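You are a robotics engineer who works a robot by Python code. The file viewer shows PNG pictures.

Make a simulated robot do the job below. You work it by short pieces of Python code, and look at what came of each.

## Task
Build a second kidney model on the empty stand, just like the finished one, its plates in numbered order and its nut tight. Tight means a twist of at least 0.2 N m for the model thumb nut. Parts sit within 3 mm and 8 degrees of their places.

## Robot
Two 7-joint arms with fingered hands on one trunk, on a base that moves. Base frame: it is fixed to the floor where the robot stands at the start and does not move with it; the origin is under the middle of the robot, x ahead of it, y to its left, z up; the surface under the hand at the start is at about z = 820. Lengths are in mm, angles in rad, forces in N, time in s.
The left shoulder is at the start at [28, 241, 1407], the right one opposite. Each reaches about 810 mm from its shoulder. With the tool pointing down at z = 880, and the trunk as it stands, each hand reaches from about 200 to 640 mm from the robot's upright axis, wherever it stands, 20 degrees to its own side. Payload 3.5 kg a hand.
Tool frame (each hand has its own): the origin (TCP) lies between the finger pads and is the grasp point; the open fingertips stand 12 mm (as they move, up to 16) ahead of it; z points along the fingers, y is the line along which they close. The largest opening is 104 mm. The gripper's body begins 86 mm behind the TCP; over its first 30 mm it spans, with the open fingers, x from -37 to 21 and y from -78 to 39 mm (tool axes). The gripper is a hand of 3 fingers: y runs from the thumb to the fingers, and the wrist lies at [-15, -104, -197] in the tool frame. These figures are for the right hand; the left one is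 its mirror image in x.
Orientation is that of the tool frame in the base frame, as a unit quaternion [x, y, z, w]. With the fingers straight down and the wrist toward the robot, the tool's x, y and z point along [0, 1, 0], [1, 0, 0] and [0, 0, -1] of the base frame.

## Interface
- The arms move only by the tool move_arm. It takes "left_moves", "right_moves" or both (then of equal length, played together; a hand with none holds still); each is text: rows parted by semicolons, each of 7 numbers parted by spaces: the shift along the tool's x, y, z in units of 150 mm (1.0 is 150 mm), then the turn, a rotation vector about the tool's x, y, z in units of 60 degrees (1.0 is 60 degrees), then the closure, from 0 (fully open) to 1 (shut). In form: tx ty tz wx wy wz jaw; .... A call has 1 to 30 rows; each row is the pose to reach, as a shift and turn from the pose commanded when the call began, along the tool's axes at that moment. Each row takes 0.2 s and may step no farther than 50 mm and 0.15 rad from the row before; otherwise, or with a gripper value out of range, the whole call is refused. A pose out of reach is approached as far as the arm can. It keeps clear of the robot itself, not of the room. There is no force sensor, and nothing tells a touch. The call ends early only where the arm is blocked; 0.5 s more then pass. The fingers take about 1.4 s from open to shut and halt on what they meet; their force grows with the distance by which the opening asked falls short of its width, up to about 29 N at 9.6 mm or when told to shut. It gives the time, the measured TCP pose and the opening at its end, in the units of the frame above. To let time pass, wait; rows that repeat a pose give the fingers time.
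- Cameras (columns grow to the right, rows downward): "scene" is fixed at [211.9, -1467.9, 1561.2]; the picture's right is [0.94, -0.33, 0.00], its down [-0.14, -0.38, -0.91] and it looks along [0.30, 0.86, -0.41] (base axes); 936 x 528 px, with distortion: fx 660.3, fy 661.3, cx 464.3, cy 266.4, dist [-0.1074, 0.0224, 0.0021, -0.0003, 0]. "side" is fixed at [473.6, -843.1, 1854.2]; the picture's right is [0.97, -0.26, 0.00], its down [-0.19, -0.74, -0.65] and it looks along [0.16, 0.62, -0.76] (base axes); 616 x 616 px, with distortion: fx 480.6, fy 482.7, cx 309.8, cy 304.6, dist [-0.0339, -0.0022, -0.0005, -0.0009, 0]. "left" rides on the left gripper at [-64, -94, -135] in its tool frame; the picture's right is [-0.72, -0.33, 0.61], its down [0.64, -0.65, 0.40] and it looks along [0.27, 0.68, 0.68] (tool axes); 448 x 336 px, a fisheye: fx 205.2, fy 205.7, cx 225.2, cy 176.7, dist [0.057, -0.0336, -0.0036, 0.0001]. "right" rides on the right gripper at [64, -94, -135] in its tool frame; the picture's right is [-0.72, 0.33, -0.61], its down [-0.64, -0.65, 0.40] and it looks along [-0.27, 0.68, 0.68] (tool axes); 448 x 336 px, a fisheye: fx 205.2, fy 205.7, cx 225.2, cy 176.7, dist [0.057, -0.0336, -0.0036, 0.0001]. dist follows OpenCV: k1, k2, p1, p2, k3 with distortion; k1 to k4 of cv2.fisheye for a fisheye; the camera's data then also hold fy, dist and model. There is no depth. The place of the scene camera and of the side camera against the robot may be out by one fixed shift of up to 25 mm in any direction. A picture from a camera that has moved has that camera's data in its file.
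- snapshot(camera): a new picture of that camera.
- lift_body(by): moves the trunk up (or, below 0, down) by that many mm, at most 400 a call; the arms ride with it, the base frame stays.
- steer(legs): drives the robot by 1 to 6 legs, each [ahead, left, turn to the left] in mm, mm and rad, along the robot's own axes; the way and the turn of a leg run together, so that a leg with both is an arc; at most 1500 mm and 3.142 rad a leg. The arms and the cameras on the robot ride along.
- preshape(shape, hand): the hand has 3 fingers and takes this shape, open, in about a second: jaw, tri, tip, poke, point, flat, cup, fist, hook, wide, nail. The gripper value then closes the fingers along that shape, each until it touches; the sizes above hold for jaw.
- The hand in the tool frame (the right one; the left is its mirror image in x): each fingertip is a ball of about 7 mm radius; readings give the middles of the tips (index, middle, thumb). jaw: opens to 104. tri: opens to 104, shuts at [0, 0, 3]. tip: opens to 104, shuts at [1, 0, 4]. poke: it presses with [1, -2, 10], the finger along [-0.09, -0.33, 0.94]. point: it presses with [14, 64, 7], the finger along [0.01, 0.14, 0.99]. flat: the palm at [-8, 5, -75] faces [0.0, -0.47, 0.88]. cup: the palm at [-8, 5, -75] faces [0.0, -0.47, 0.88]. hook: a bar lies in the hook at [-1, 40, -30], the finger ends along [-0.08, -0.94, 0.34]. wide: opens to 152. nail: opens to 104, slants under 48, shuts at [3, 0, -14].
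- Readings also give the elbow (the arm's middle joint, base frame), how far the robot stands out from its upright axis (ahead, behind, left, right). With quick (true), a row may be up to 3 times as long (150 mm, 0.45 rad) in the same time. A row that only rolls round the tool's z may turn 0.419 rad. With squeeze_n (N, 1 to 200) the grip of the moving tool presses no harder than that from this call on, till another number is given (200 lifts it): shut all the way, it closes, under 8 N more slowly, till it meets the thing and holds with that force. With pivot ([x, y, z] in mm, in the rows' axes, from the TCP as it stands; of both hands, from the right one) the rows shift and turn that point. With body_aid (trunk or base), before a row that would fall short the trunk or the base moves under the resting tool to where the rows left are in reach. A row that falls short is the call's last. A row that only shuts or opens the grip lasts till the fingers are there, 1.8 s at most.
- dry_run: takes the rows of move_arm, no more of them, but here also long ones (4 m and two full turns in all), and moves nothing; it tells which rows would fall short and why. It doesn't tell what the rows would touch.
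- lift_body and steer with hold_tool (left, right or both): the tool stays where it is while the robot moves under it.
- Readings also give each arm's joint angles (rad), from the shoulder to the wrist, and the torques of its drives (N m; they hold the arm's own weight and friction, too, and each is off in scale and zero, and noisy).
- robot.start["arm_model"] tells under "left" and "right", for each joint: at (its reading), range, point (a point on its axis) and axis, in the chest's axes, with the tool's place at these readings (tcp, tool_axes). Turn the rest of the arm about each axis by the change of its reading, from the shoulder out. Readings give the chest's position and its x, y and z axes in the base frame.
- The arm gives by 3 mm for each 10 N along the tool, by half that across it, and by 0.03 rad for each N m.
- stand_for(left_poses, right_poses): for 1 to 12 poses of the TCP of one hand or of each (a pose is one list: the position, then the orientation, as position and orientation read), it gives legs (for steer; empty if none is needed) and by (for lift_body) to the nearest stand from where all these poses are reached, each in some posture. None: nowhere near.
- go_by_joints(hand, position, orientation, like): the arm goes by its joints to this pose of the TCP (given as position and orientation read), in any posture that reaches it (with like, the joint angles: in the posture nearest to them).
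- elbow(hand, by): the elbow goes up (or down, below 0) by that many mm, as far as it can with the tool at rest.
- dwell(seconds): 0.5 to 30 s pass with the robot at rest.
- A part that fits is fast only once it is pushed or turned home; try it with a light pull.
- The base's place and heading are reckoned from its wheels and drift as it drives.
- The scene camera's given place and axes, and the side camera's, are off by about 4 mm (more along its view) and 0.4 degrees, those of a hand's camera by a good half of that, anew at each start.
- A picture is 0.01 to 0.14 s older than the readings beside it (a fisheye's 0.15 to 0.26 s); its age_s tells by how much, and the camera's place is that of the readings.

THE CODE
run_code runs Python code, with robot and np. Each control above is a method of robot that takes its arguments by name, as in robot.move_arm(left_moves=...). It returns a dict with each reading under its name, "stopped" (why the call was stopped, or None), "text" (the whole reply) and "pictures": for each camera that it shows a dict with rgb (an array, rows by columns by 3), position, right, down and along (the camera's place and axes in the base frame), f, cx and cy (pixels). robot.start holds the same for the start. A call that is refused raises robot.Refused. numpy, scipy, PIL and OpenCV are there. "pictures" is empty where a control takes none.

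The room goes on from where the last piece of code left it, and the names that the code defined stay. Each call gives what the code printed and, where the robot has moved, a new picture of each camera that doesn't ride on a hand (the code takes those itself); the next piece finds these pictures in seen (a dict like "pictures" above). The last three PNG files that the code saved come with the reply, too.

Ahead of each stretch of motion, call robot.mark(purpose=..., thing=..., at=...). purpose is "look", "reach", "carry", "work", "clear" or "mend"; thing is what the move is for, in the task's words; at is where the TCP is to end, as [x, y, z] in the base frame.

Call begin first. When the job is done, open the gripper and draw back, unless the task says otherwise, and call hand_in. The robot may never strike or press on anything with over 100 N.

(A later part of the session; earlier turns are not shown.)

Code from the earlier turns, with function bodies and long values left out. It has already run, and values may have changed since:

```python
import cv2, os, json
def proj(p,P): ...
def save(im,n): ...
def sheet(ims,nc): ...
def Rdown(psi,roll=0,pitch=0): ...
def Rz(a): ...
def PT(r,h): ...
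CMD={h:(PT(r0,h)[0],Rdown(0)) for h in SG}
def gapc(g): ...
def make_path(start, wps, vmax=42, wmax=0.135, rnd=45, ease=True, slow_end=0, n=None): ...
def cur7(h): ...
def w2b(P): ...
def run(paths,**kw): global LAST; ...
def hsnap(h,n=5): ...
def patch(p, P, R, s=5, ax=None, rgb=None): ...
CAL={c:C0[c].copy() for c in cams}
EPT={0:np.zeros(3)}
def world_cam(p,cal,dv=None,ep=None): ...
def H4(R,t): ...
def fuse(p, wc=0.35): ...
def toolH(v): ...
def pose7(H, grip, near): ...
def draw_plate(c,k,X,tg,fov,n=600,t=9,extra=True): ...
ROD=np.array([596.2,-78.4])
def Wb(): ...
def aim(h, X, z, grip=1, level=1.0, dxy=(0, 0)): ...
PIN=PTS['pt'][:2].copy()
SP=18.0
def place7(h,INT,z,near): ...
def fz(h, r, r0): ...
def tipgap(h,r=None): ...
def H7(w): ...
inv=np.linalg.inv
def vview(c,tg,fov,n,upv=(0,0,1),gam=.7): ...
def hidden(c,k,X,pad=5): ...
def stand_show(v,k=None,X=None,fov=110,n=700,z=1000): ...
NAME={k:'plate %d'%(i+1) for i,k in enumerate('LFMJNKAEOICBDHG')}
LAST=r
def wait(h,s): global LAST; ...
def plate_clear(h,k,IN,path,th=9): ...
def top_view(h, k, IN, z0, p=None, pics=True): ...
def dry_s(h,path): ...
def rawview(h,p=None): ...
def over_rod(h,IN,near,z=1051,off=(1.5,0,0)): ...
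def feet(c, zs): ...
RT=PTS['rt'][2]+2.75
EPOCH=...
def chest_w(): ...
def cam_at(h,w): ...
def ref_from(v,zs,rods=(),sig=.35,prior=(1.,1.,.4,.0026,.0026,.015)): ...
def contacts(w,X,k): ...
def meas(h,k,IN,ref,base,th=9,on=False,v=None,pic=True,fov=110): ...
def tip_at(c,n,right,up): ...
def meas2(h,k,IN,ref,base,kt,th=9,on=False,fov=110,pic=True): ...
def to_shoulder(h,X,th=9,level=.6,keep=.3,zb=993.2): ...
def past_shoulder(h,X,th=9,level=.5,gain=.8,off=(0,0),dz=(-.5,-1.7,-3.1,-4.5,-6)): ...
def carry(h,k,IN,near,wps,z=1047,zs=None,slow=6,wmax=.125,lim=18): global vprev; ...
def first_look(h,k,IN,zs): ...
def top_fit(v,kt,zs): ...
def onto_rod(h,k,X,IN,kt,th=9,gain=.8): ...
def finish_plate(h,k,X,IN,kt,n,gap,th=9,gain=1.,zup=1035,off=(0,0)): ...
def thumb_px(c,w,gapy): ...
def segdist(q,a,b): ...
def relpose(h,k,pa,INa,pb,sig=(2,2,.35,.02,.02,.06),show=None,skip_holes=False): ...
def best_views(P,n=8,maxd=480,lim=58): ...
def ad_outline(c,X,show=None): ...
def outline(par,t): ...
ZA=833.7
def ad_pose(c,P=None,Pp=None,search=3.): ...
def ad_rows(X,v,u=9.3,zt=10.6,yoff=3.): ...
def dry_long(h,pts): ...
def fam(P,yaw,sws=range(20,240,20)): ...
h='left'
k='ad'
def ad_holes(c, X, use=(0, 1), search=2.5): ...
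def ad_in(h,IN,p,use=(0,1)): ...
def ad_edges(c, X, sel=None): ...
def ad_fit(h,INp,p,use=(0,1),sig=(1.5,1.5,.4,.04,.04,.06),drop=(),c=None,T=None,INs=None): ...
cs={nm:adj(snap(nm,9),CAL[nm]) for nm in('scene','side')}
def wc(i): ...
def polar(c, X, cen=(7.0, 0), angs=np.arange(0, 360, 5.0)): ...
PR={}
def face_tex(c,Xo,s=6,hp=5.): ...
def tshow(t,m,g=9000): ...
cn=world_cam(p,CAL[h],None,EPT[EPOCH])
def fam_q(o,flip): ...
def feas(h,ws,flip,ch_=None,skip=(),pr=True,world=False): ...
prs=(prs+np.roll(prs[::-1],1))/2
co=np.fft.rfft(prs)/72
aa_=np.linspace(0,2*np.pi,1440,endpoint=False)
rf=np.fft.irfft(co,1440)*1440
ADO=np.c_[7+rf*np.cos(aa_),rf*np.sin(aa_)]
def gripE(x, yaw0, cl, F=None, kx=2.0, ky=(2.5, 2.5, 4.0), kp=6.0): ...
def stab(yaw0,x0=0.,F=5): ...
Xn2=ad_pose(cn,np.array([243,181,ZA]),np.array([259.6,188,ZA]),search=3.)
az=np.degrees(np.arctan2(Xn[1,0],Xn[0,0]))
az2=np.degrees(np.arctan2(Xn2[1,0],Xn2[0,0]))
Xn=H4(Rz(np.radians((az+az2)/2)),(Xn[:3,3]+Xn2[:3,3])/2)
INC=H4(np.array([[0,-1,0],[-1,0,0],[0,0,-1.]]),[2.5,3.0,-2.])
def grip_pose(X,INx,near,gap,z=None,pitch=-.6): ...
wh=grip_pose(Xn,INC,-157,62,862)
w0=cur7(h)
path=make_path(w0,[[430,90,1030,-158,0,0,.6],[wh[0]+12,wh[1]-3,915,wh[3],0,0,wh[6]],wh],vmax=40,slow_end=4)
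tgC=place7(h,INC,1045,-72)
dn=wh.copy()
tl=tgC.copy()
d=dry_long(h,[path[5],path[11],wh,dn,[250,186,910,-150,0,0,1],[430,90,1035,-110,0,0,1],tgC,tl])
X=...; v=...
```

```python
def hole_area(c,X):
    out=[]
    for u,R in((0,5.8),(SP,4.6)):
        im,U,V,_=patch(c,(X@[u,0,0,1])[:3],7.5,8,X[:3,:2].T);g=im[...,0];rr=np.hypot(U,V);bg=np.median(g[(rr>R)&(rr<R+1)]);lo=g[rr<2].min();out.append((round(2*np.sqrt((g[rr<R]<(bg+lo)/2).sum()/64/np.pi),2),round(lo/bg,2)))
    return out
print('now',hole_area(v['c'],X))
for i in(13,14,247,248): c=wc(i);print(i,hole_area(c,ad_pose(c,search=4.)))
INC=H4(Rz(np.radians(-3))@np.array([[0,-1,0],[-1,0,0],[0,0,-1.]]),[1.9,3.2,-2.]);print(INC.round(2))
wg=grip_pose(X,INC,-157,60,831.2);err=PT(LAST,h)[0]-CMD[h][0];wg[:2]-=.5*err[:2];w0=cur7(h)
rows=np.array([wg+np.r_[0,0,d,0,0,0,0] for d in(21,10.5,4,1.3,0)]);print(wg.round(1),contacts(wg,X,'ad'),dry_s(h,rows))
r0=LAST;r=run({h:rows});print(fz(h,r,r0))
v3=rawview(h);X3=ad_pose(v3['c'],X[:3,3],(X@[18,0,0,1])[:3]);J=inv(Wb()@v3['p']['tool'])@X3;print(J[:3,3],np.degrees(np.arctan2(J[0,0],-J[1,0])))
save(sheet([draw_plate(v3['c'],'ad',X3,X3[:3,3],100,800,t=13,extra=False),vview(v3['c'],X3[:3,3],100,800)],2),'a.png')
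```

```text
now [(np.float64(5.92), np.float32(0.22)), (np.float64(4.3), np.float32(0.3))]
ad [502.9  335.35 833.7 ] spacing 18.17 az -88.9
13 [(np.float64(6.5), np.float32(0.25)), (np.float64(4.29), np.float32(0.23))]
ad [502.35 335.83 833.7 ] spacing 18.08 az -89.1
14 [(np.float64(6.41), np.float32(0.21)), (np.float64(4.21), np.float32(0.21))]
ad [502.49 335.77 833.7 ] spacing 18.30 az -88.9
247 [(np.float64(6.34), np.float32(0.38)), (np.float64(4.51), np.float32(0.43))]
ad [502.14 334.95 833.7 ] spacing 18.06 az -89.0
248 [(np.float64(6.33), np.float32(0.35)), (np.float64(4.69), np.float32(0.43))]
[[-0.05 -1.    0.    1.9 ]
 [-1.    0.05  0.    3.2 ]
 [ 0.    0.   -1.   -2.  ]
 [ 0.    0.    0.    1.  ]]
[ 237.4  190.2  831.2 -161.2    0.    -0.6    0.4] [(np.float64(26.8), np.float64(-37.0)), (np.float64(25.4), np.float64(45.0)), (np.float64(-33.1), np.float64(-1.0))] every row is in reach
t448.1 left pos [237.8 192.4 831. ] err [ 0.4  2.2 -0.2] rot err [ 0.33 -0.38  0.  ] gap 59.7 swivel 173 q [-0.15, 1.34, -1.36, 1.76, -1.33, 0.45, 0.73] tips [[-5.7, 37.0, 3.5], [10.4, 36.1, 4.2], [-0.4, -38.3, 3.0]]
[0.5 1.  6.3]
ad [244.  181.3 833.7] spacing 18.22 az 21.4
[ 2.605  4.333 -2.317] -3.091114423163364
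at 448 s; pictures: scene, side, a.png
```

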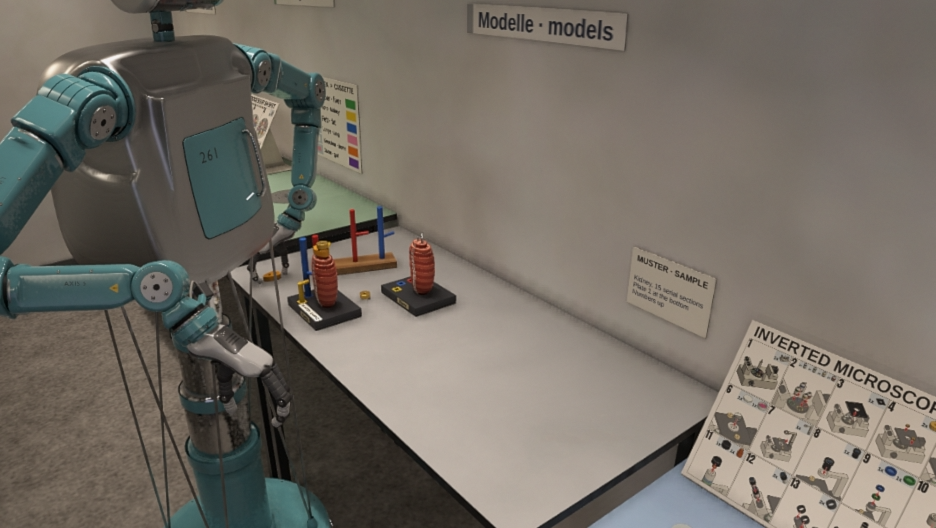

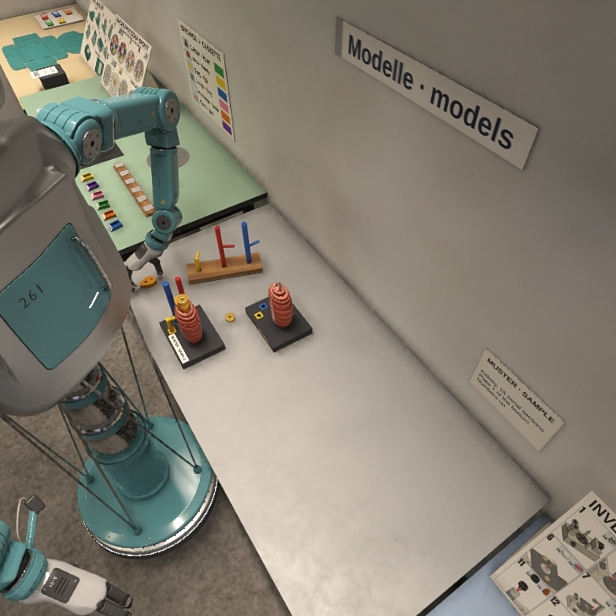

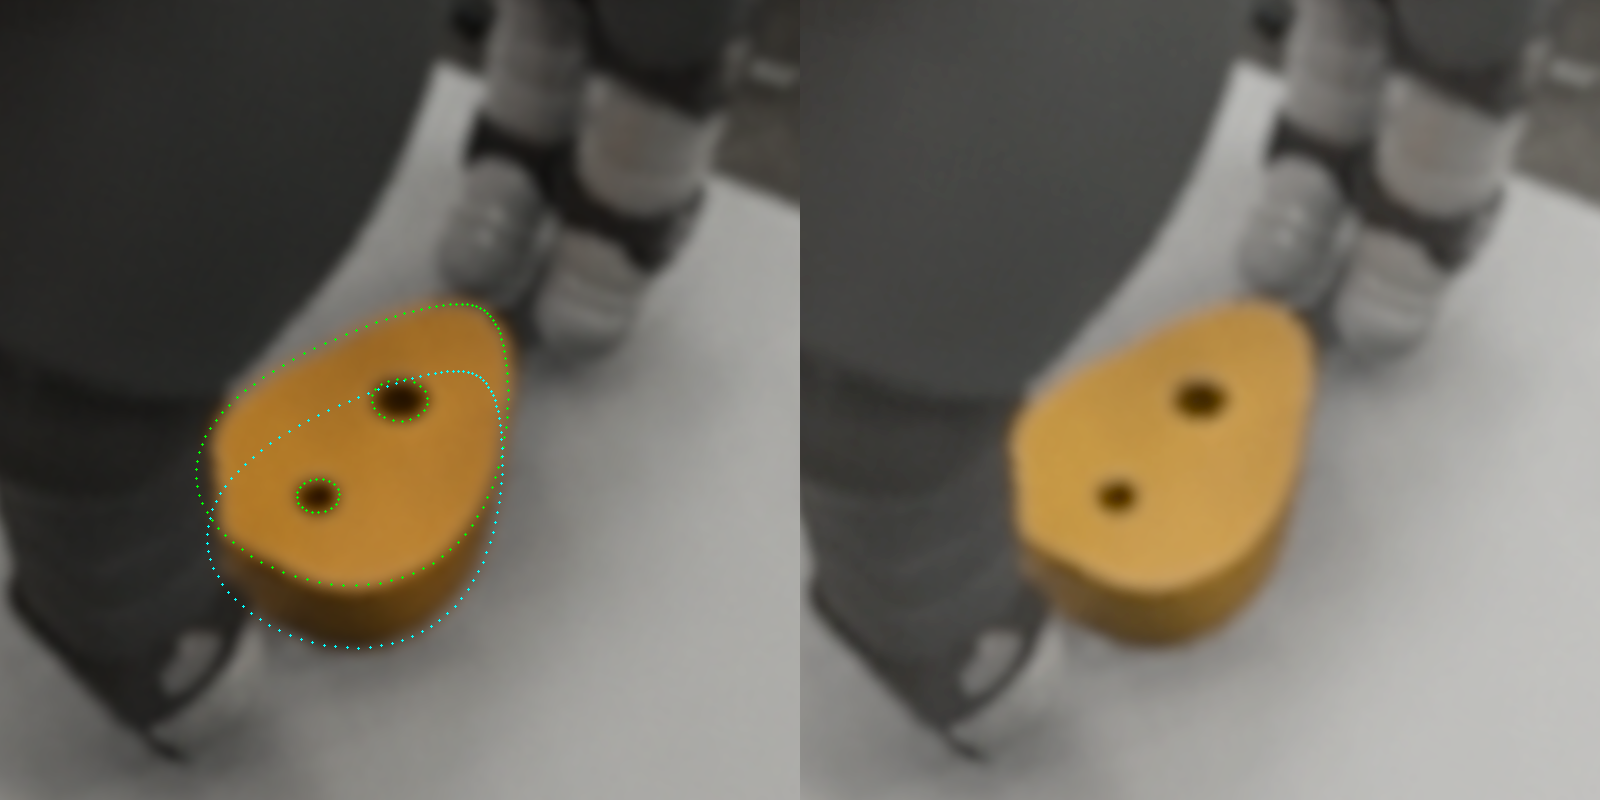

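```python
print('now',hole_area(v3['c'],X3))
w=cur7(h);w[6]=1;r=run({h:np.array([w])},squeeze_n=5);r=wait(h,1.0);print('force',fz(h,r,r0),'gap',tipgap(h))
pa=fuse(hsnap(h),.3);T_=Wb()@pa['tool'];IN0=inv(T_)@X3;print(IN0[:3,3],np.degrees(IN0[:2,2]));IN0=ad_in(h,IN0,pa)
c=world_cam(pa,CAL[h],None,EPT[EPOCH]);Xh=T_@IN0;print(Xh[:3,3],hole_area(c,Xh))
save(sheet([draw_plate(c,'ad',Xh,Xh[:3,3],100,800,t=13,extra=False),vview(c,Xh[:3,3],100,800)],2),'a.png')
```

```text
now [(np.float64(6.04), np.float32(0.21)), (np.float64(4.33), np.float32(0.26))]
t448.8 left pos [237.4 192.  831.2] err [0.  1.8 0. ] rot err [ 0.33 -0.38  0.  ] gap 51.4 swivel 173 q [-0.14, 1.34, -1.36, 1.76, -1.34, 0.45, 0.73] tips [[-6.1, 32.1, 4.0], [10.8, 29.0, 2.3], [0.2, -34.2, 3.2]]
t 449.8 opening 39.7 tip gap 42.2 [[-6.6, 25.7, 4.5], [11.0, 23.9, 4.5], [0.5, -31.4, 3.8]]
force [-0.1  0.2  9.7] gap 42.2
[ 2.521  4.163 -2.033] [-0.139  0.409]
in hand [ 0.31  2.74 -2.04] yaw 179.5 spacing 18.06
[244.739 183.879 833.7  ] [(np.float64(6.12), np.float32(0.23)), (np.float64(4.3), np.float32(0.27))]
at 450 s; pictures: scene, side, a.png
```

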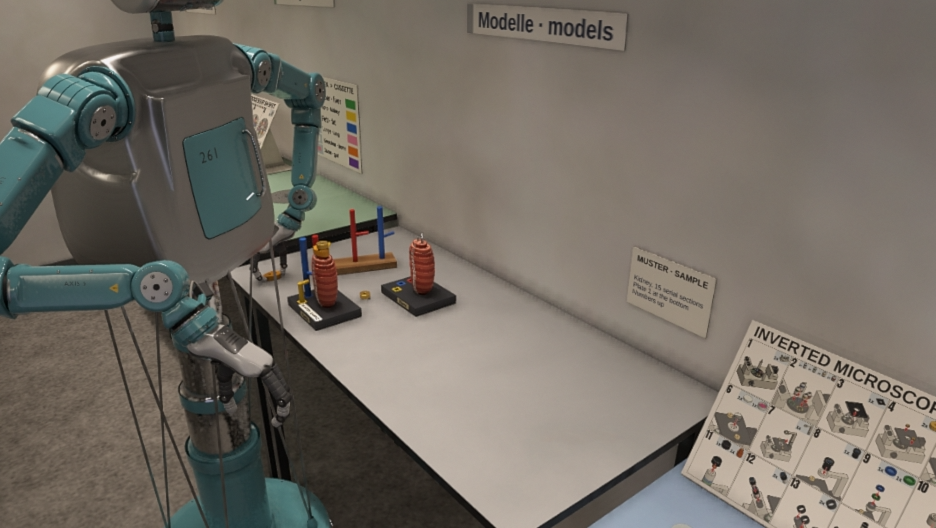

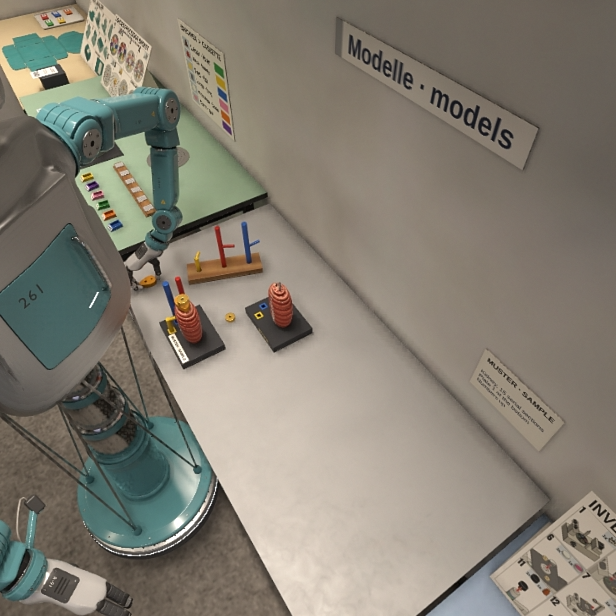

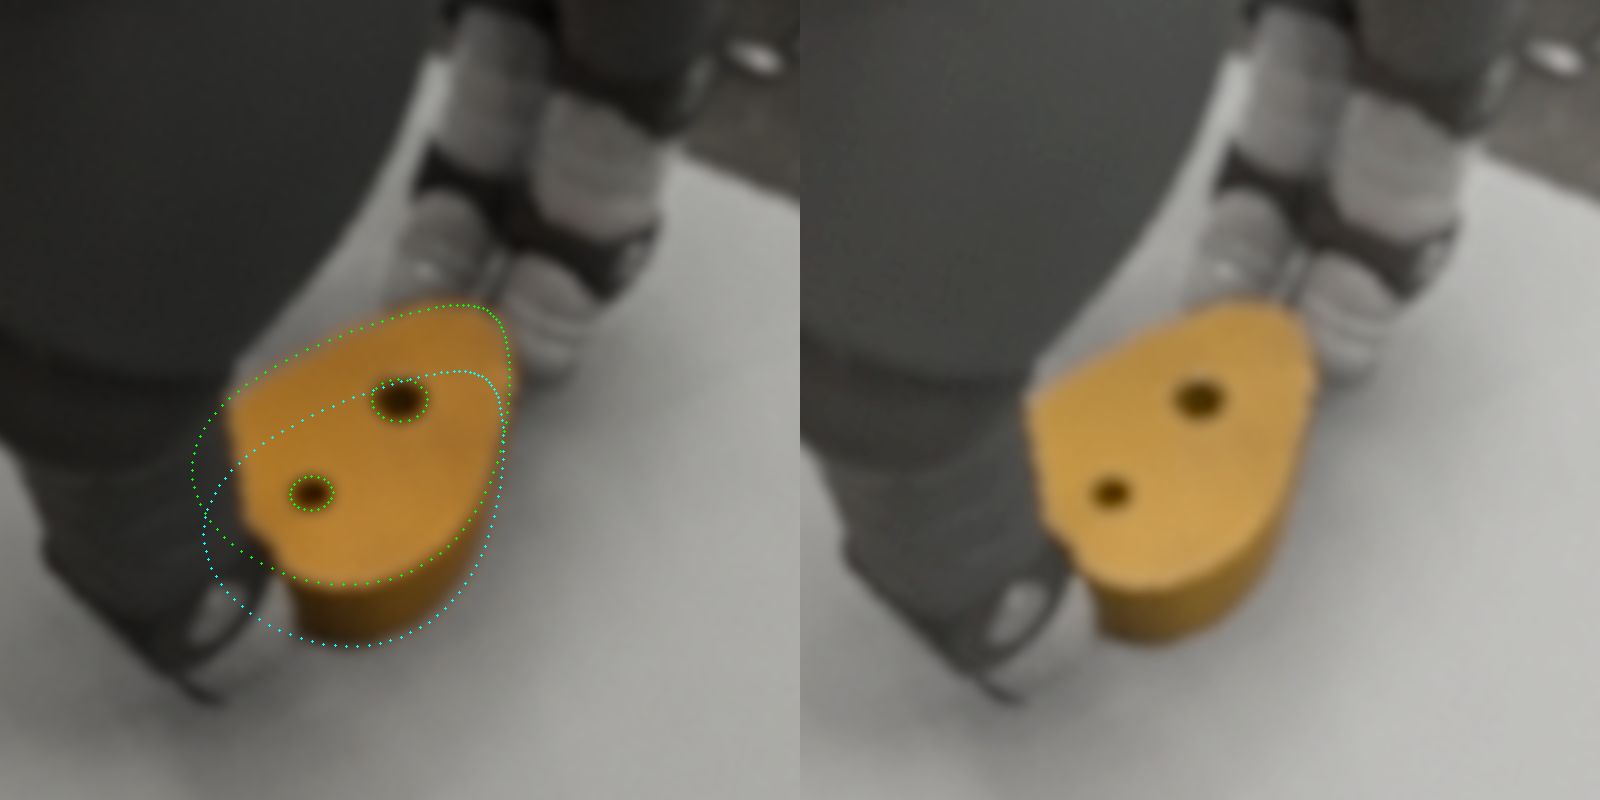

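```python
SEL={(i,0) for i in list(range(5,27))+list(range(33,40))+list(range(46,58))}|{(i,-13) for i in range(6,20)}
E0=ad_edges(v3['c'],X3,SEL);H0=ad_holes(v3['c'],X3);print(len(E0),H0)
INa=ad_fit(h,IN0,pa)
t0=np.array(LAST[h+'_fingertips']);w=cur7(h);robot.mark(purpose='carry',thing=NAME[k],at=[float(x) for x in w2b(np.r_[ROD,992.])])
r=run({h:np.array([w+np.r_[0,0,d,0,0,0,0] for d in (.6,1.6,3.2,7,13,18,20)])});pb=fuse(hsnap(h));INb=ad_fit(h,INa,pb,INs=ad_in(h,INa,pb));c=world_cam(pb,CAL[h],None,EPT[EPOCH]);Xh=Wb()@pb['tool']@INb
print((np.array(LAST[h+'_fingertips'])-t0).round(1),tipgap(h))
save(sheet([draw_plate(c,'ad',Xh,Xh[:3,3],100,800,t=13,extra=False),vview(c,Xh[:3,3],100,800)],2),'a.png')
```

```text
42 [[-0.091  0.   ]
 [18.137  0.002]]
fit: in hand [ 0.52  2.89 -1.86] yaw -180.0 tilt [-0.3  0.6] sd [0.23 0.18 0.33] [0.5 0.4 0.4] rms 0.57 41
t451.6 left pos [238.1 191.3 850.9] err [ 0.7  1.1 -0.3] rot err [ 0.17 -0.41  0.16] gap 39.1 swivel 173 q [-0.15, 1.4, -1.36, 1.84, -1.35, 0.44, 0.76] tips [[-6.6, 25.9, 4.2], [10.3, 23.8, 4.3], [-0.1, -31.1, 3.3]]
in hand [ 0.99  3.5  -1.86] yaw -178.8 spacing 18.20
fit: in hand [ 0.75  3.05 -2.38] yaw -178.2 tilt [0.5 1. ] sd [0.3  0.23 0.43] [0.5 0.4 0.4] rms 0.58 41
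[[ 0.   0.2 -0.3]
 [-0.7 -0.1 -0.2]
 [-0.6  0.3 -0.5]] 42.0
at 452 s; pictures: scene, side, a.png
```

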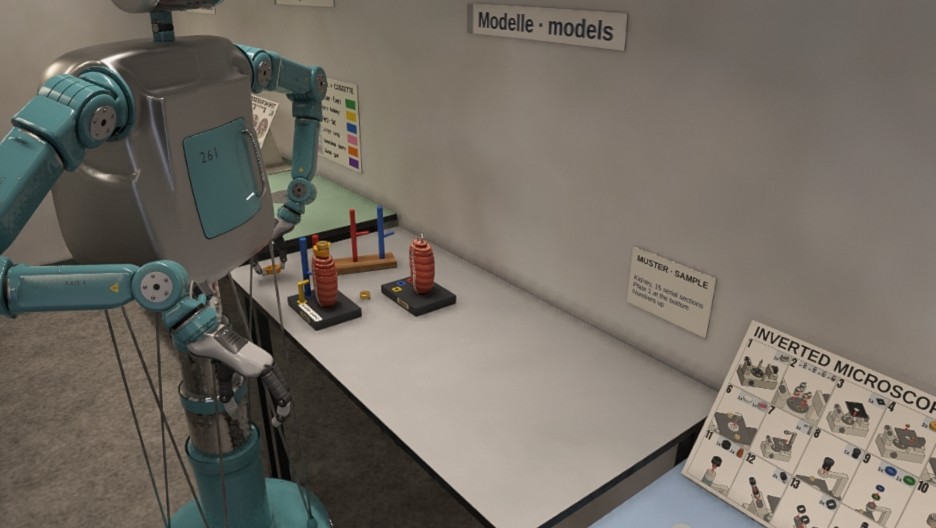

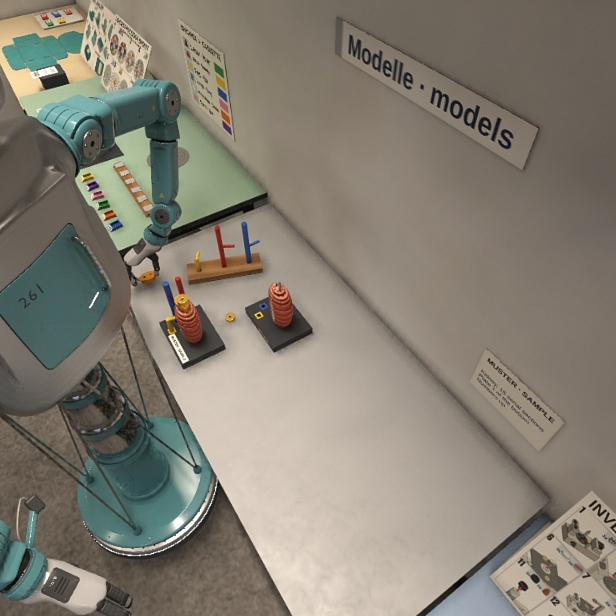

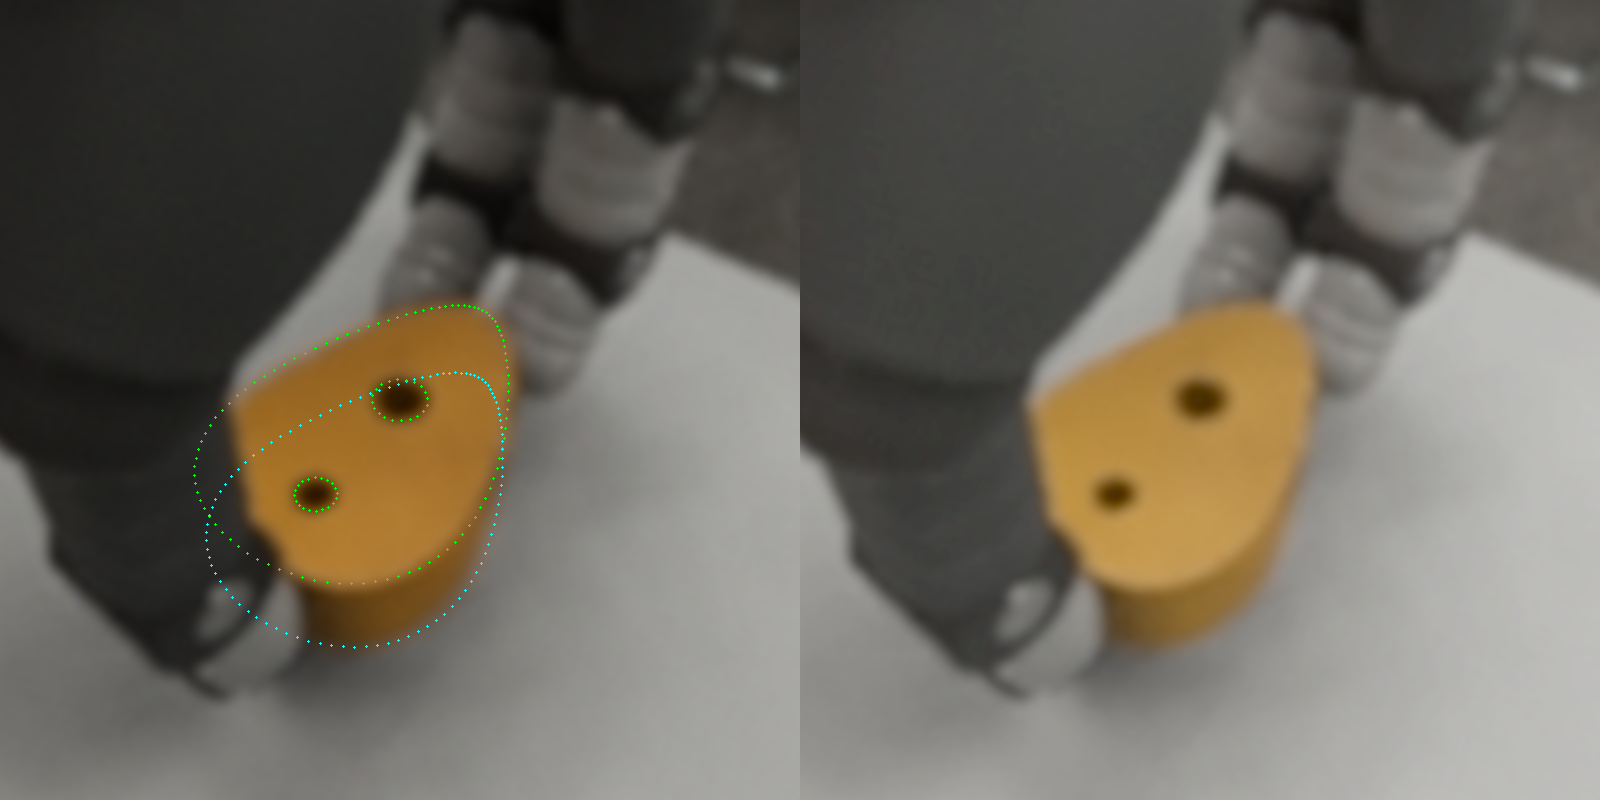

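```python
r=wait(h,2.0);pc_=fuse(hsnap(h));INc=ad_fit(h,INb,pc_);ad_in(h,INb,pb);ad_in(h,INb,pc_)
vprev=rawview(h,pc_);IN=INc
t0_=over_rod(h,IN,-72,z=1045,off=(0,0,0));Rt=Rdown(*t0_[3:6]);out=[]
for dx in range(-4,26,2):
    for dy in range(-8,26,2):
        w=t0_.copy();w[:2]+=(Rt@[dx,dy,0])[:2];cc=cam_at(h,w)
        hd=[n for n in hidden(cc,k,Wb()@H7(w)@IN,3.) if n in('rt','pt')]
        if not hd: out.append((round(np.hypot(dx,dy),1),dx,dy,thumb_px(cc,w,31)))
print(t0_.round(1),[o for o in sorted(out) if min(o[3])>3][:8])
```

```text
t 453.6 opening 39.1 tip gap 42.0 [[-6.6, 25.9, 4.2], [10.3, 23.8, 4.3], [-0.1, -31.1, 3.3]]
fit: in hand [ 0.65  2.9  -2.61] yaw -178.3 tilt [0.8 1. ] sd [0.26 0.19 0.35] [0.5 0.4 0.4] rms 0.53 41
in hand [ 0.73  3.12 -2.37] yaw -178.6 spacing 18.22
in hand [ 0.73  3.11 -2.37] yaw -178.7 spacing 18.22
[ 588.3  -67.3 1042.3  -73.4    0.8   -1.     1. ] [(np.float64(10.2), 10, 2, [22.2, 22.4]), (np.float64(10.8), 10, 4, [21.2, 22.7]), (np.float64(11.3), 8, 8, [17.4, 21.9]), (np.float64(11.7), 6, 10, [14.6, 20.9]), (np.float64(11.7), 10, 6, [20.2, 23.2]), (np.float64(12.0), 12, 0, [25.1, 24.1]), (np.float64(12.2), 12, -2, [26.2, 24.0]), (np.float64(12.2), 12, 2, [24.0, 24.3])]
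at 454 s; pictures: scene, side
```

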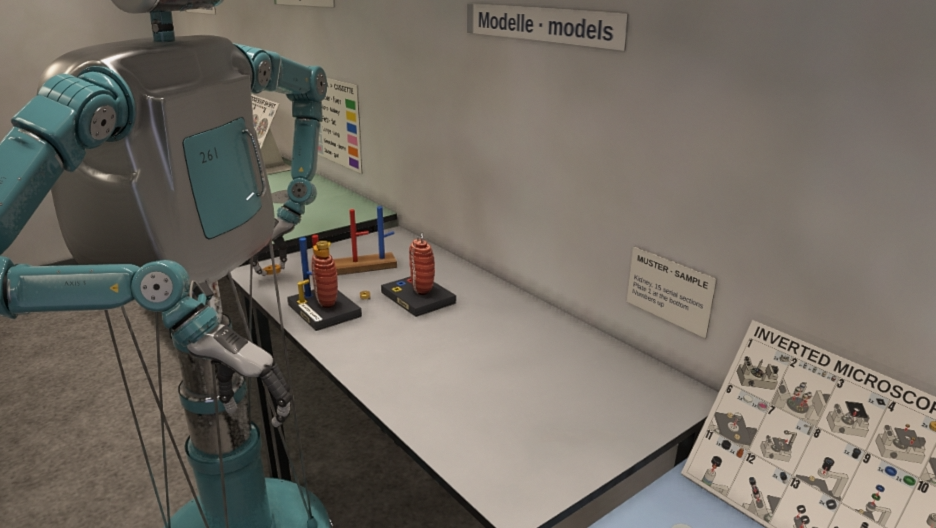

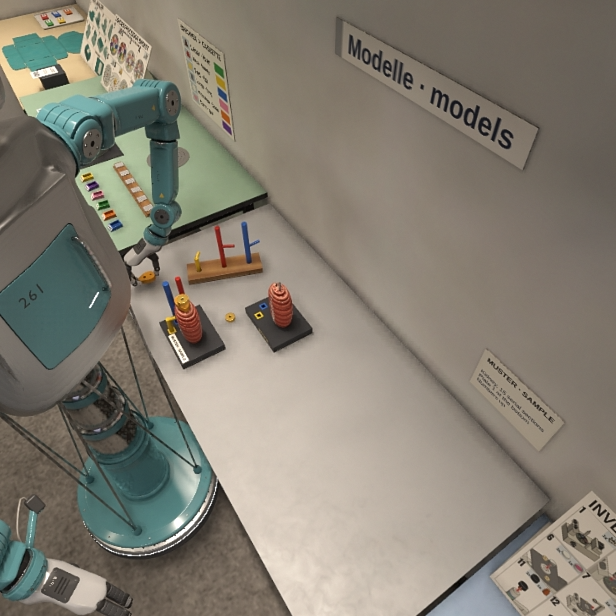

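```python
BASE=(pc_,IN);tg=t0_.copy();tg[:2]+=(Rt@[11,2,0])[:2];w0=cur7(h)
for wps in([[[300,150,915,-152,0,0,1],[450,70,1010,-120,0,0,1],[530,10,1050,-92,0,0,1]]]):
    path=make_path(w0,wps+[tg],vmax=27,wmax=.1,slow_end=5);d=dry_s(h,path);print(len(path),d);print(plate_clear(h,k,IN,path,13));_=feas(h,path[::2],1)
    print(dry_long(h,list(path[2::3])+[tg,t0_+np.r_[0,0,-55,0,0,0,0]]))
```

```text
23 every row is in reach
['26tab', '39tab', '56tab', '62rac', '56yel', '53yel', '58yel', '67sre', '62sre', '65sre', '75sre', '90sre', '104red', '116sta', '102sta', '86pin', '67pin', '48rod', '31rod', '25rod', '24rod', '24rod', '24rod']
[ 244.  186.  858. -160.] sw (np.int64(60), np.int64(180)) best 170 mar 0.65 arm 115 torso 224 [-0.3  1.4 -1.2  1.9 -1.3  0.5  0.8] hand 74 red
[ 274.  167.  888. -156.] sw (np.int64(60), np.int64(160)) best 160 mar 0.39 arm 124 torso 228 [-0.8  1.5 -0.6  2.  -1.3  0.5  0.8] hand 71 red
[ 310.  145.  920. -150.] sw (np.int64(60), np.int64(110)) best 80 mar 0.25 arm 133 torso 189 [-0.9  0.6  0.5  2.  -1.9  1.6  0.9] hand 67 yel2
[ 350.  123.  947. -141.] sw (np.int64(60), np.int64(100)) best 70 mar 0.28 arm 133 torso 188 [-0.8  0.6  0.5  2.  -1.8  1.7  1.1] hand 48 sred
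[ 391.  101.  973. -133.] sw (np.int64(50), np.int64(150)) best 70 mar 0.37 arm 144 torso 214 [-0.7  0.7  0.5  2.  -1.7  1.6  1.3] hand 34 sred
[ 432.   79.  998. -124.] sw (np.int64(50), np.int64(100)) best 70 mar 0.46 arm 162 torso 237 [-0.7  0.8  0.5  2.  -1.6  1.5  1.6] hand 61 sred
[ 471.   54. 1020. -113.] sw (np.int64(40), np.int64(140)) best 60 mar 0.42 arm 174 torso 230 [-0.5  0.8  0.5  2.  -1.6  1.6  1.8] hand 103 sred
[ 503.   30. 1036. -101.] sw (np.int64(30), np.int64(100)) best 60 mar 0.49 arm 184 torso 241 [-0.4  0.8  0.5  2.  -1.6  1.5  2. ] hand 100 stack2
[ 538.    0. 1047.  -90.] sw (np.int64(20), np.int64(100)) best 50 mar 0.51 arm 171 torso 225 [-0.3  0.8  0.4  2.  -1.8  1.5  2.2] hand 67 pin
[ 571.  -35. 1045.  -81.] sw (np.int64(10), np.int64(110)) best 50 mar 0.55 arm 161 torso 229 [-0.1  0.8  0.3  2.  -1.9  1.4  2.4] hand 36 rod
[ 592.  -58. 1043.  -75.] sw (np.int64(-10), np.int64(110)) best 50 mar 0.45 arm 151 torso 229 [-0.   0.8  0.1  1.9 -2.   1.3  2.6] hand 24 rod
[ 599.  -66. 1042.  -73.] sw (np.int64(-10), np.int64(110)) best 50 mar 0.40 arm 148 torso 228 [ 0.   0.8  0.1  1.9 -2.   1.3  2.6] hand 24 rod
every row is in reach
at 454 s; pictures: scene, side
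```

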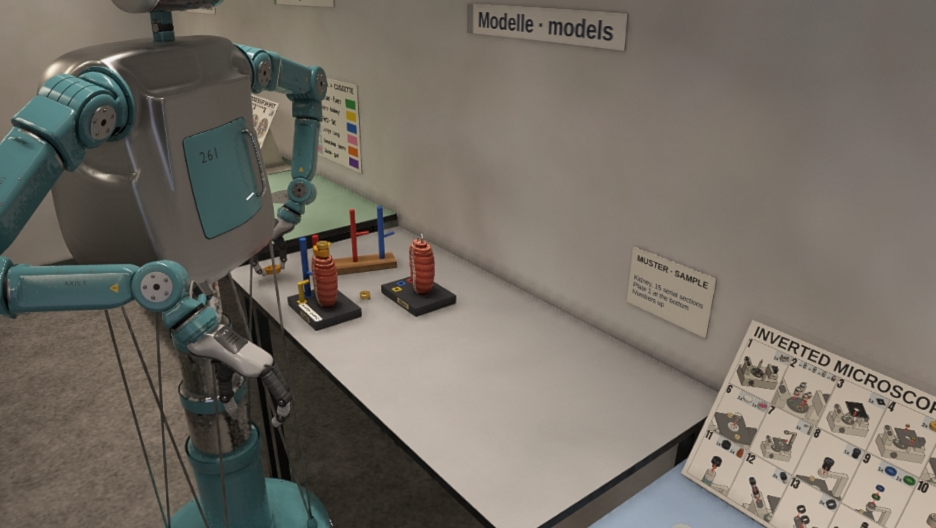

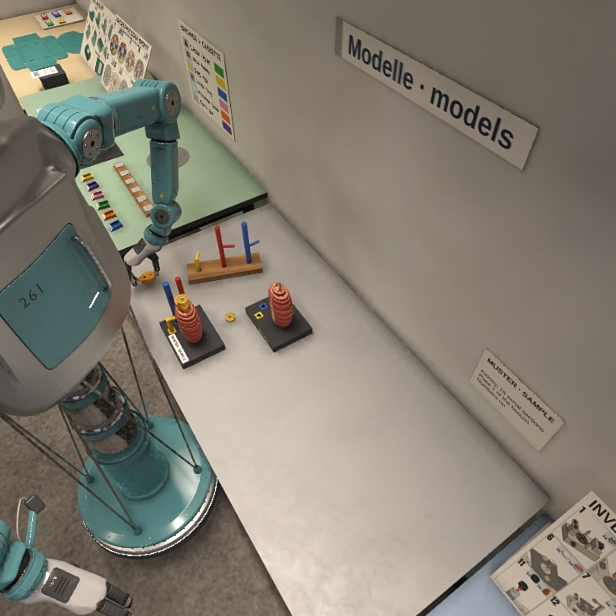

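```python
path=make_path(w0,[[305,158,918,-152,0,0,1],[450,82,1012,-120,0,0,1],[530,14,1050,-92,0,0,1],tg],vmax=25,wmax=.1,slow_end=5);d=dry_s(h,path);print(len(path),d);o_=feas(h,path,1,pr=False);print([int(x[2]) for x in o_]);print(plate_clear(h,k,IN,path,13))
if d.startswith('every') and len(path)<=30:
    r=run({h:path});print(tipgap(h));p=fuse(hsnap(h));save(cv2.resize(p['rgb'],None,fx=3,fy=3,interpolation=cv2.INTER_CUBIC),'b.png');IN1=ad_fit(h,IN,p)
    c=world_cam(p,CAL[h],None,EPT[EPOCH]);Xh=Wb()@p['tool']@IN1
    save(sheet([stand_show(dict(c=c),k,Xh,100,800,1000),vview(c,np.r_[(ROD+PIN)/2,1000],100,800)],2),'a.png')
```

```text
24 every row is in reach
[74, 71, 70, 66, 64, 60, 61, 48, 42, 48, 60, 74, 92, 109, 113, 99, 81, 64, 48, 35, 28, 24, 23, 24]
['26tab', '38tab', '55tab', '61rac', '53yel', '47yel', '50yel', '59yel', '71yel', '71red', '69red', '74red', '85red', '101red', '116sta', '100sta', '81pin', '63pin', '44rod', '30rod', '25rod', '24rod', '24rod', '24rod']
t458.8 left pos [ 598.5  -66.8 1041.1] err [-0.9 -0.8 -1.2] rot err [-0.14 -0.31 -0.07] gap 39.1 swivel 89 q [0.23, 1.31, -0.55, 1.91, -1.73, 0.71, 2.8] tips [[-6.6, 25.9, 4.2], [10.3, 23.8, 4.3], [-0.1, -31.1, 3.3]]
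42.0
fit: in hand [ 0.83  3.05 -1.75] yaw -178.3 tilt [1.5 2. ] sd [0.41 0.36 0.61] [0.7 0.6 0.8] rms 1.07 40
at 459 s; pictures: scene, side, b.png, a.png
```

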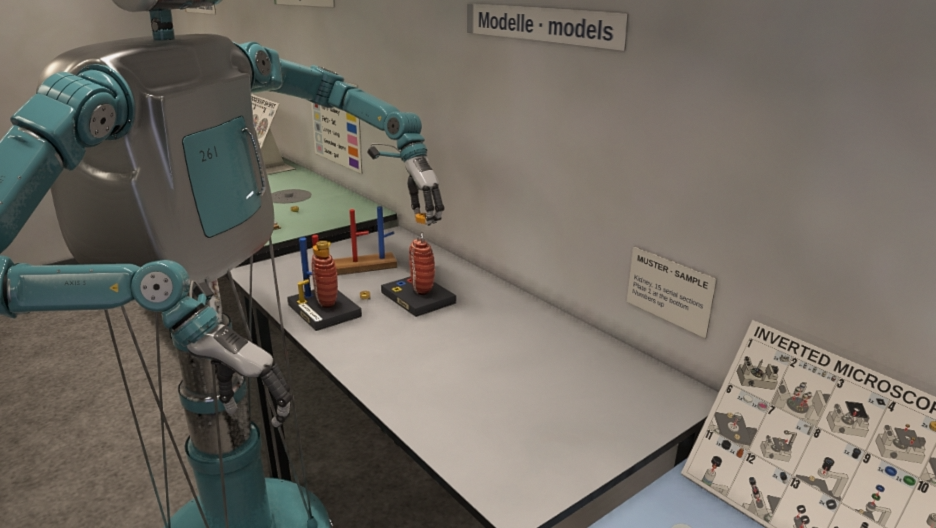

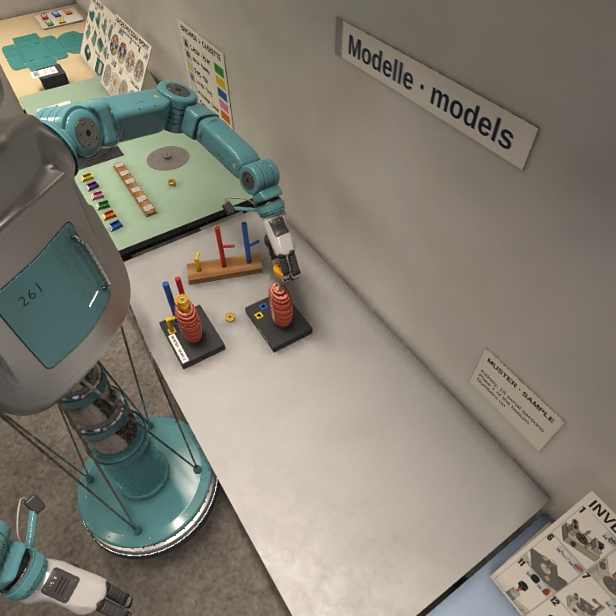

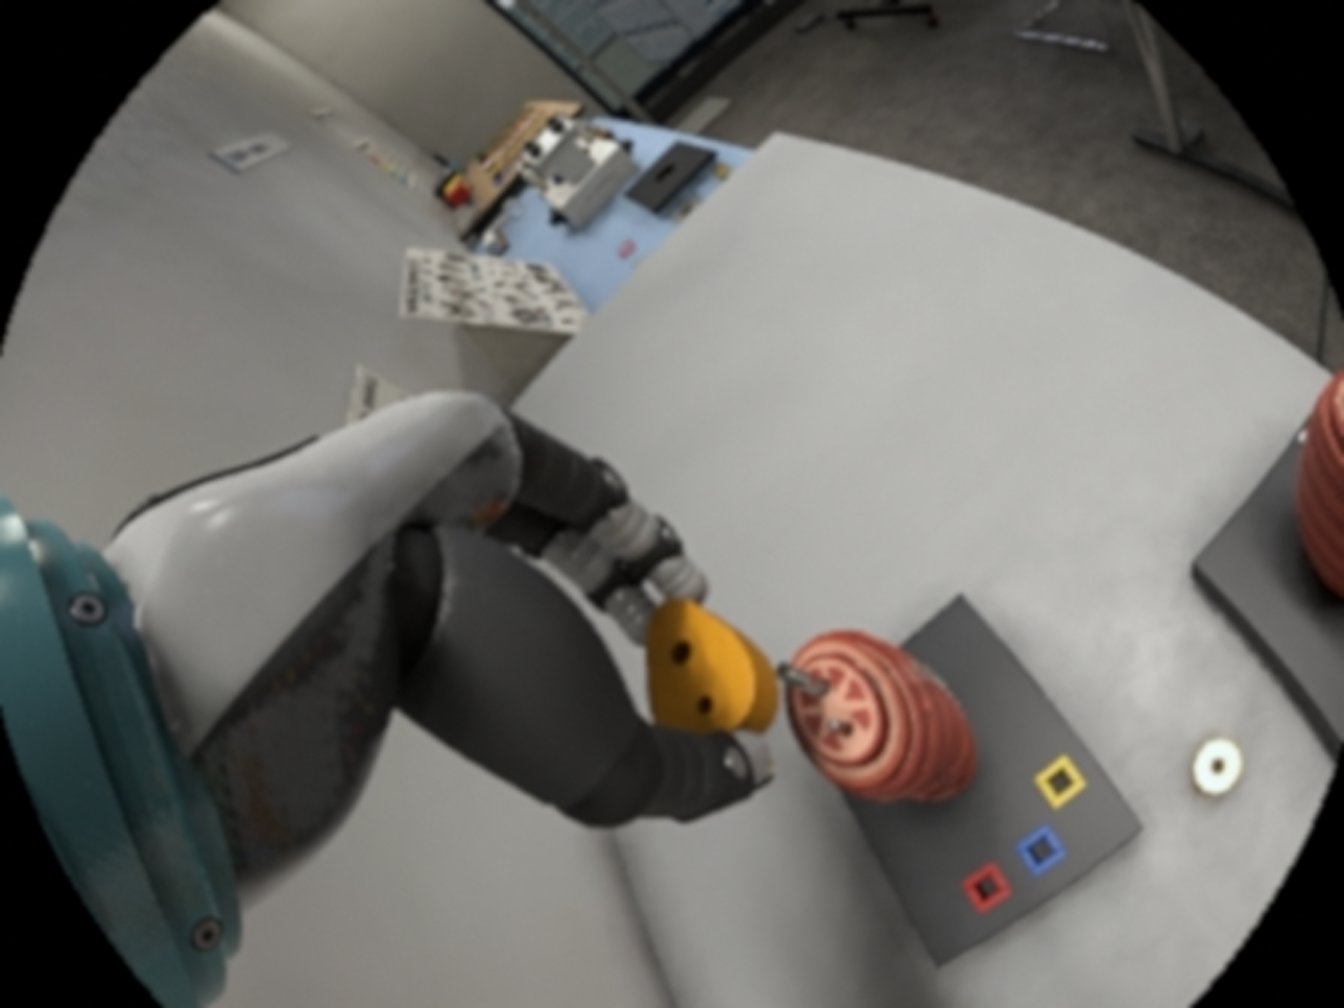

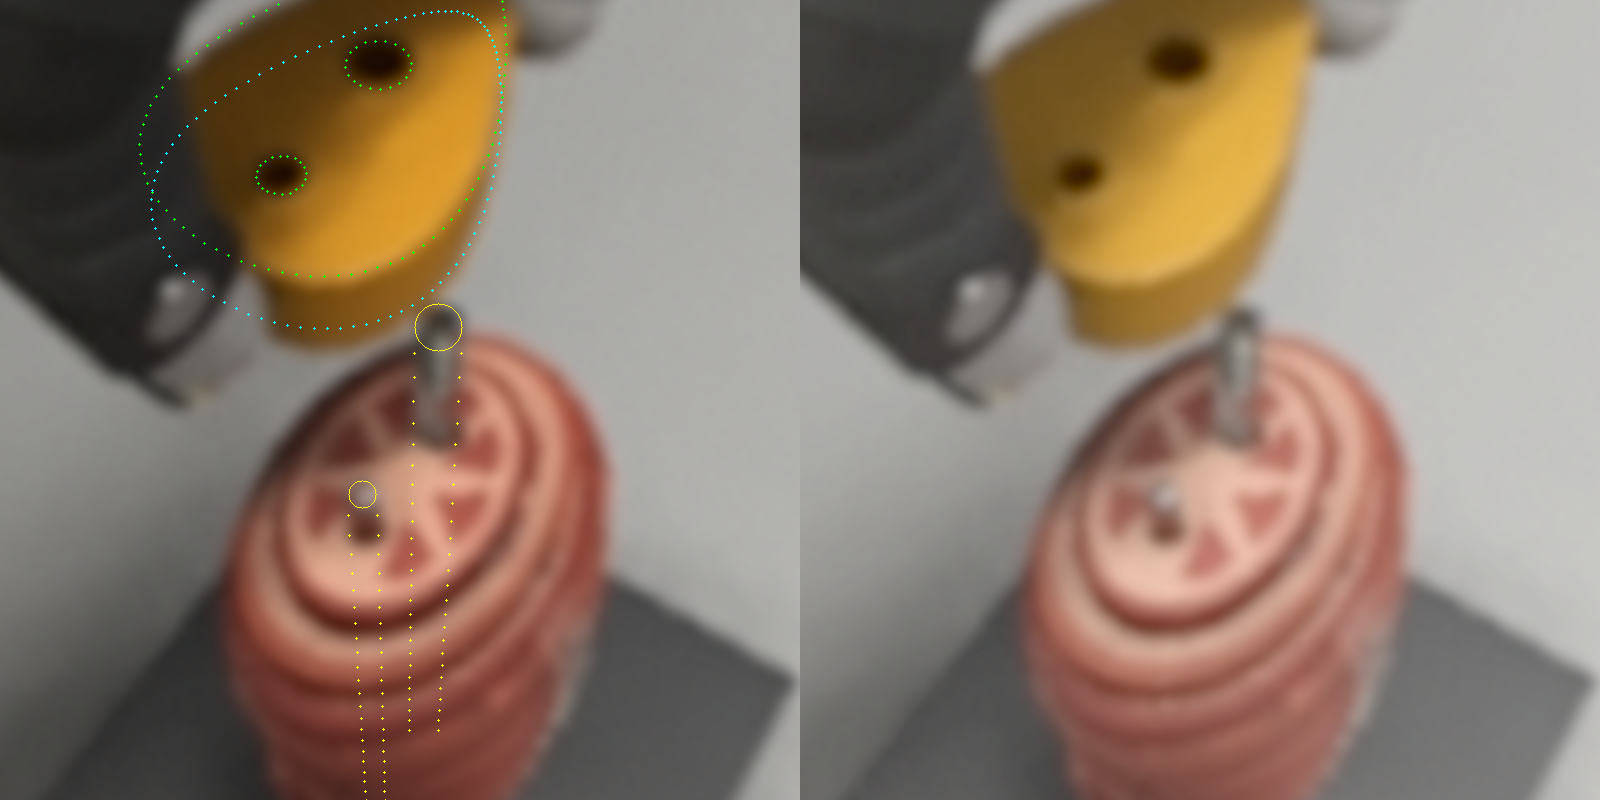

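```python
IN=INc.copy();IN[2,3]=-2.2;IN=ad_in(h,IN,pc_);print(np.degrees(IN[:2,2]))
_relpose0=relpose
c=world_cam(p,CAL[h],None,EPT[EPOCH]);Xh=Wb()@p['tool']@IN;E0=ad_edges(c,Xh,SEL);H0=ad_holes(c,Xh);print(H0,[(q,round(E0[q][3],1)) for q in list(E0)[::4]])
def relpose(h,k,pa,INa,pb,sig=None,show=None,skip_holes=False):
    if k!='ad': return _relpose0(h,k,pa,INa,pb,skip_holes=skip_holes)
    return ad_fit(h,INa,pb,use=(1,) if skip_holes else (0,1),sig=(.6,.6,.3,.015,.015,.03))
BASE=(p,IN);zs=979.5
v=top_view(h,k,IN,zs+6,p=p);X=toolH(v)@IN;print(v['obs'].keys());save(sheet([stand_show(v,k,X,70,800,995),vview(v['c'],np.r_[(ROD+PIN)/2,995],70,800),np.vstack(v['sh'])],3)[:,:1900],'a.png')
```

```text
in hand [ 0.82  3.24 -2.19] yaw -178.7 spacing 18.24
[0.843 0.982]
[[-0.107 -0.142]
 [18.161 -0.101]] [((5, 0), np.float64(1.1)), ((7, -13), np.float64(-0.1)), ((9, -13), np.float64(-0.6)), ((11, -13), np.float64(-1.0)), ((13, -13), np.float64(-1.0)), ((15, -13), np.float64(-1.3)), ((34, 0), np.float64(-1.3)), ((38, 0), np.float64(-1.0)), ((48, 0), np.float64(-1.0)), ((52, 0), np.float64(-1.5)), ((56, 0), np.float64(-1.7))]
rt [-0.02 -0.55] misfit 0.56 
code38:12: RuntimeWarning: Mean of empty slice.
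  v=(e**2).sum()/((y-y.mean(0))**2).sum()
numpy/_core/_methods.py:136: RuntimeWarning: invalid value encountered in divide
  ret = um.true_divide(
code38:12: RuntimeWarning: invalid value encountered in scalar divide
  v=(e**2).sum()/((y-y.mean(0))**2).sum()
pt [8.48 0.64] misfit 0.11 
dv [0.57 0.18 0.16] [ 0.07  0.02 -0.03] {'pt': [1.9, -8.0]} n 4 0
dict_keys(['ys', 'bs', 'rs', 'pt'])
at 459 s; pictures: a.png
```

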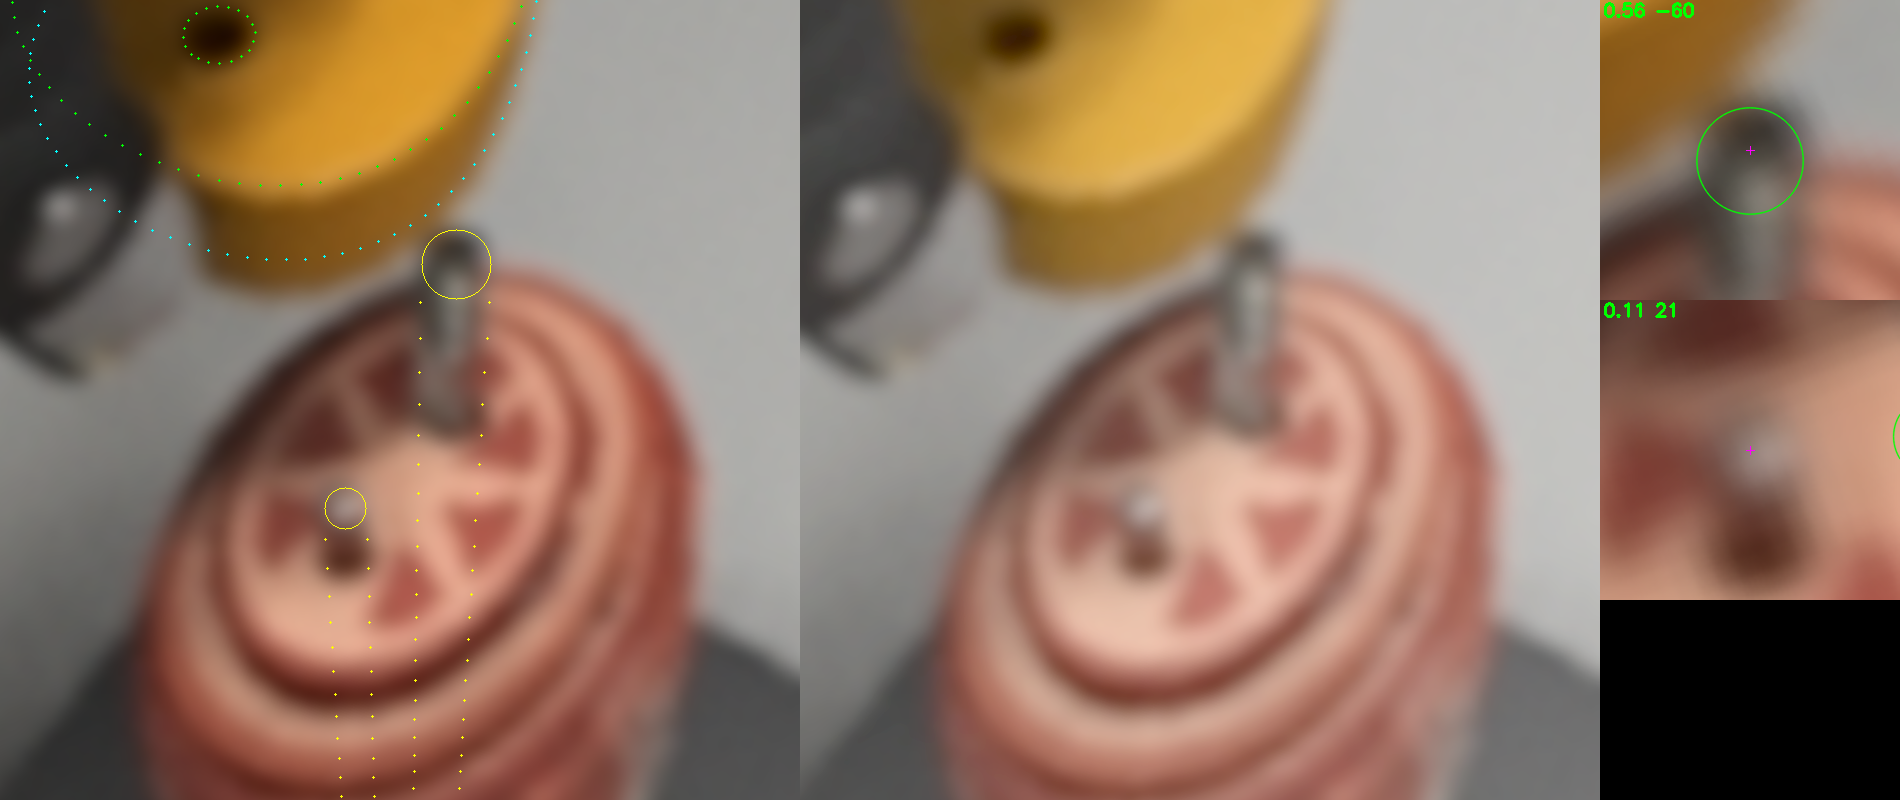

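```python
v['obs']['rt']=tip_at(c,'rt',.05,0.);v['obs']['pt']=tip_at(c,'pt',.25,-.1)
print(feet(c,zs),proj(c,np.r_[ROD,zs]),proj(c,np.r_[PIN,zs]))
REF=ref_from(v,zs,prior=(.8,.8,.4,.0026,.0026,.005));kt='G'
v,X,IN=meas(h,k,IN,REF,BASE,th=13,v=REF,fov=70)
print(dry_long(h,[aim(h,X,RT+13+3),aim(h,X,992.5)]))
```

```text
{'rf': array([273.907, 228.992]), 'pf': array([281.428, 242.519])} [273.018 229.185] [281.303 242.906]
dv [-0.04  0.04  0.04] [ 0.09 -0.03 -0.13] {} n 5 0
feet [-0.92  0.31] [-0.09 -0.18]
fit: in hand [ 0.82  3.24 -2.19] yaw -178.7 tilt [0.8 1. ] sd [0.17 0.13 0.23] [0.4 0.3 0.4] rms 0.00 42
hole - rod [10.68  0.46 23.62] pin hole - pin [10.87  0.47 40.28] turn [ 0.  -0.2 -0.6] tool-cmd [-0.7 -0.4 -0.3]
every row is in reach
at 459 s; pictures: scene, side, a.png
```

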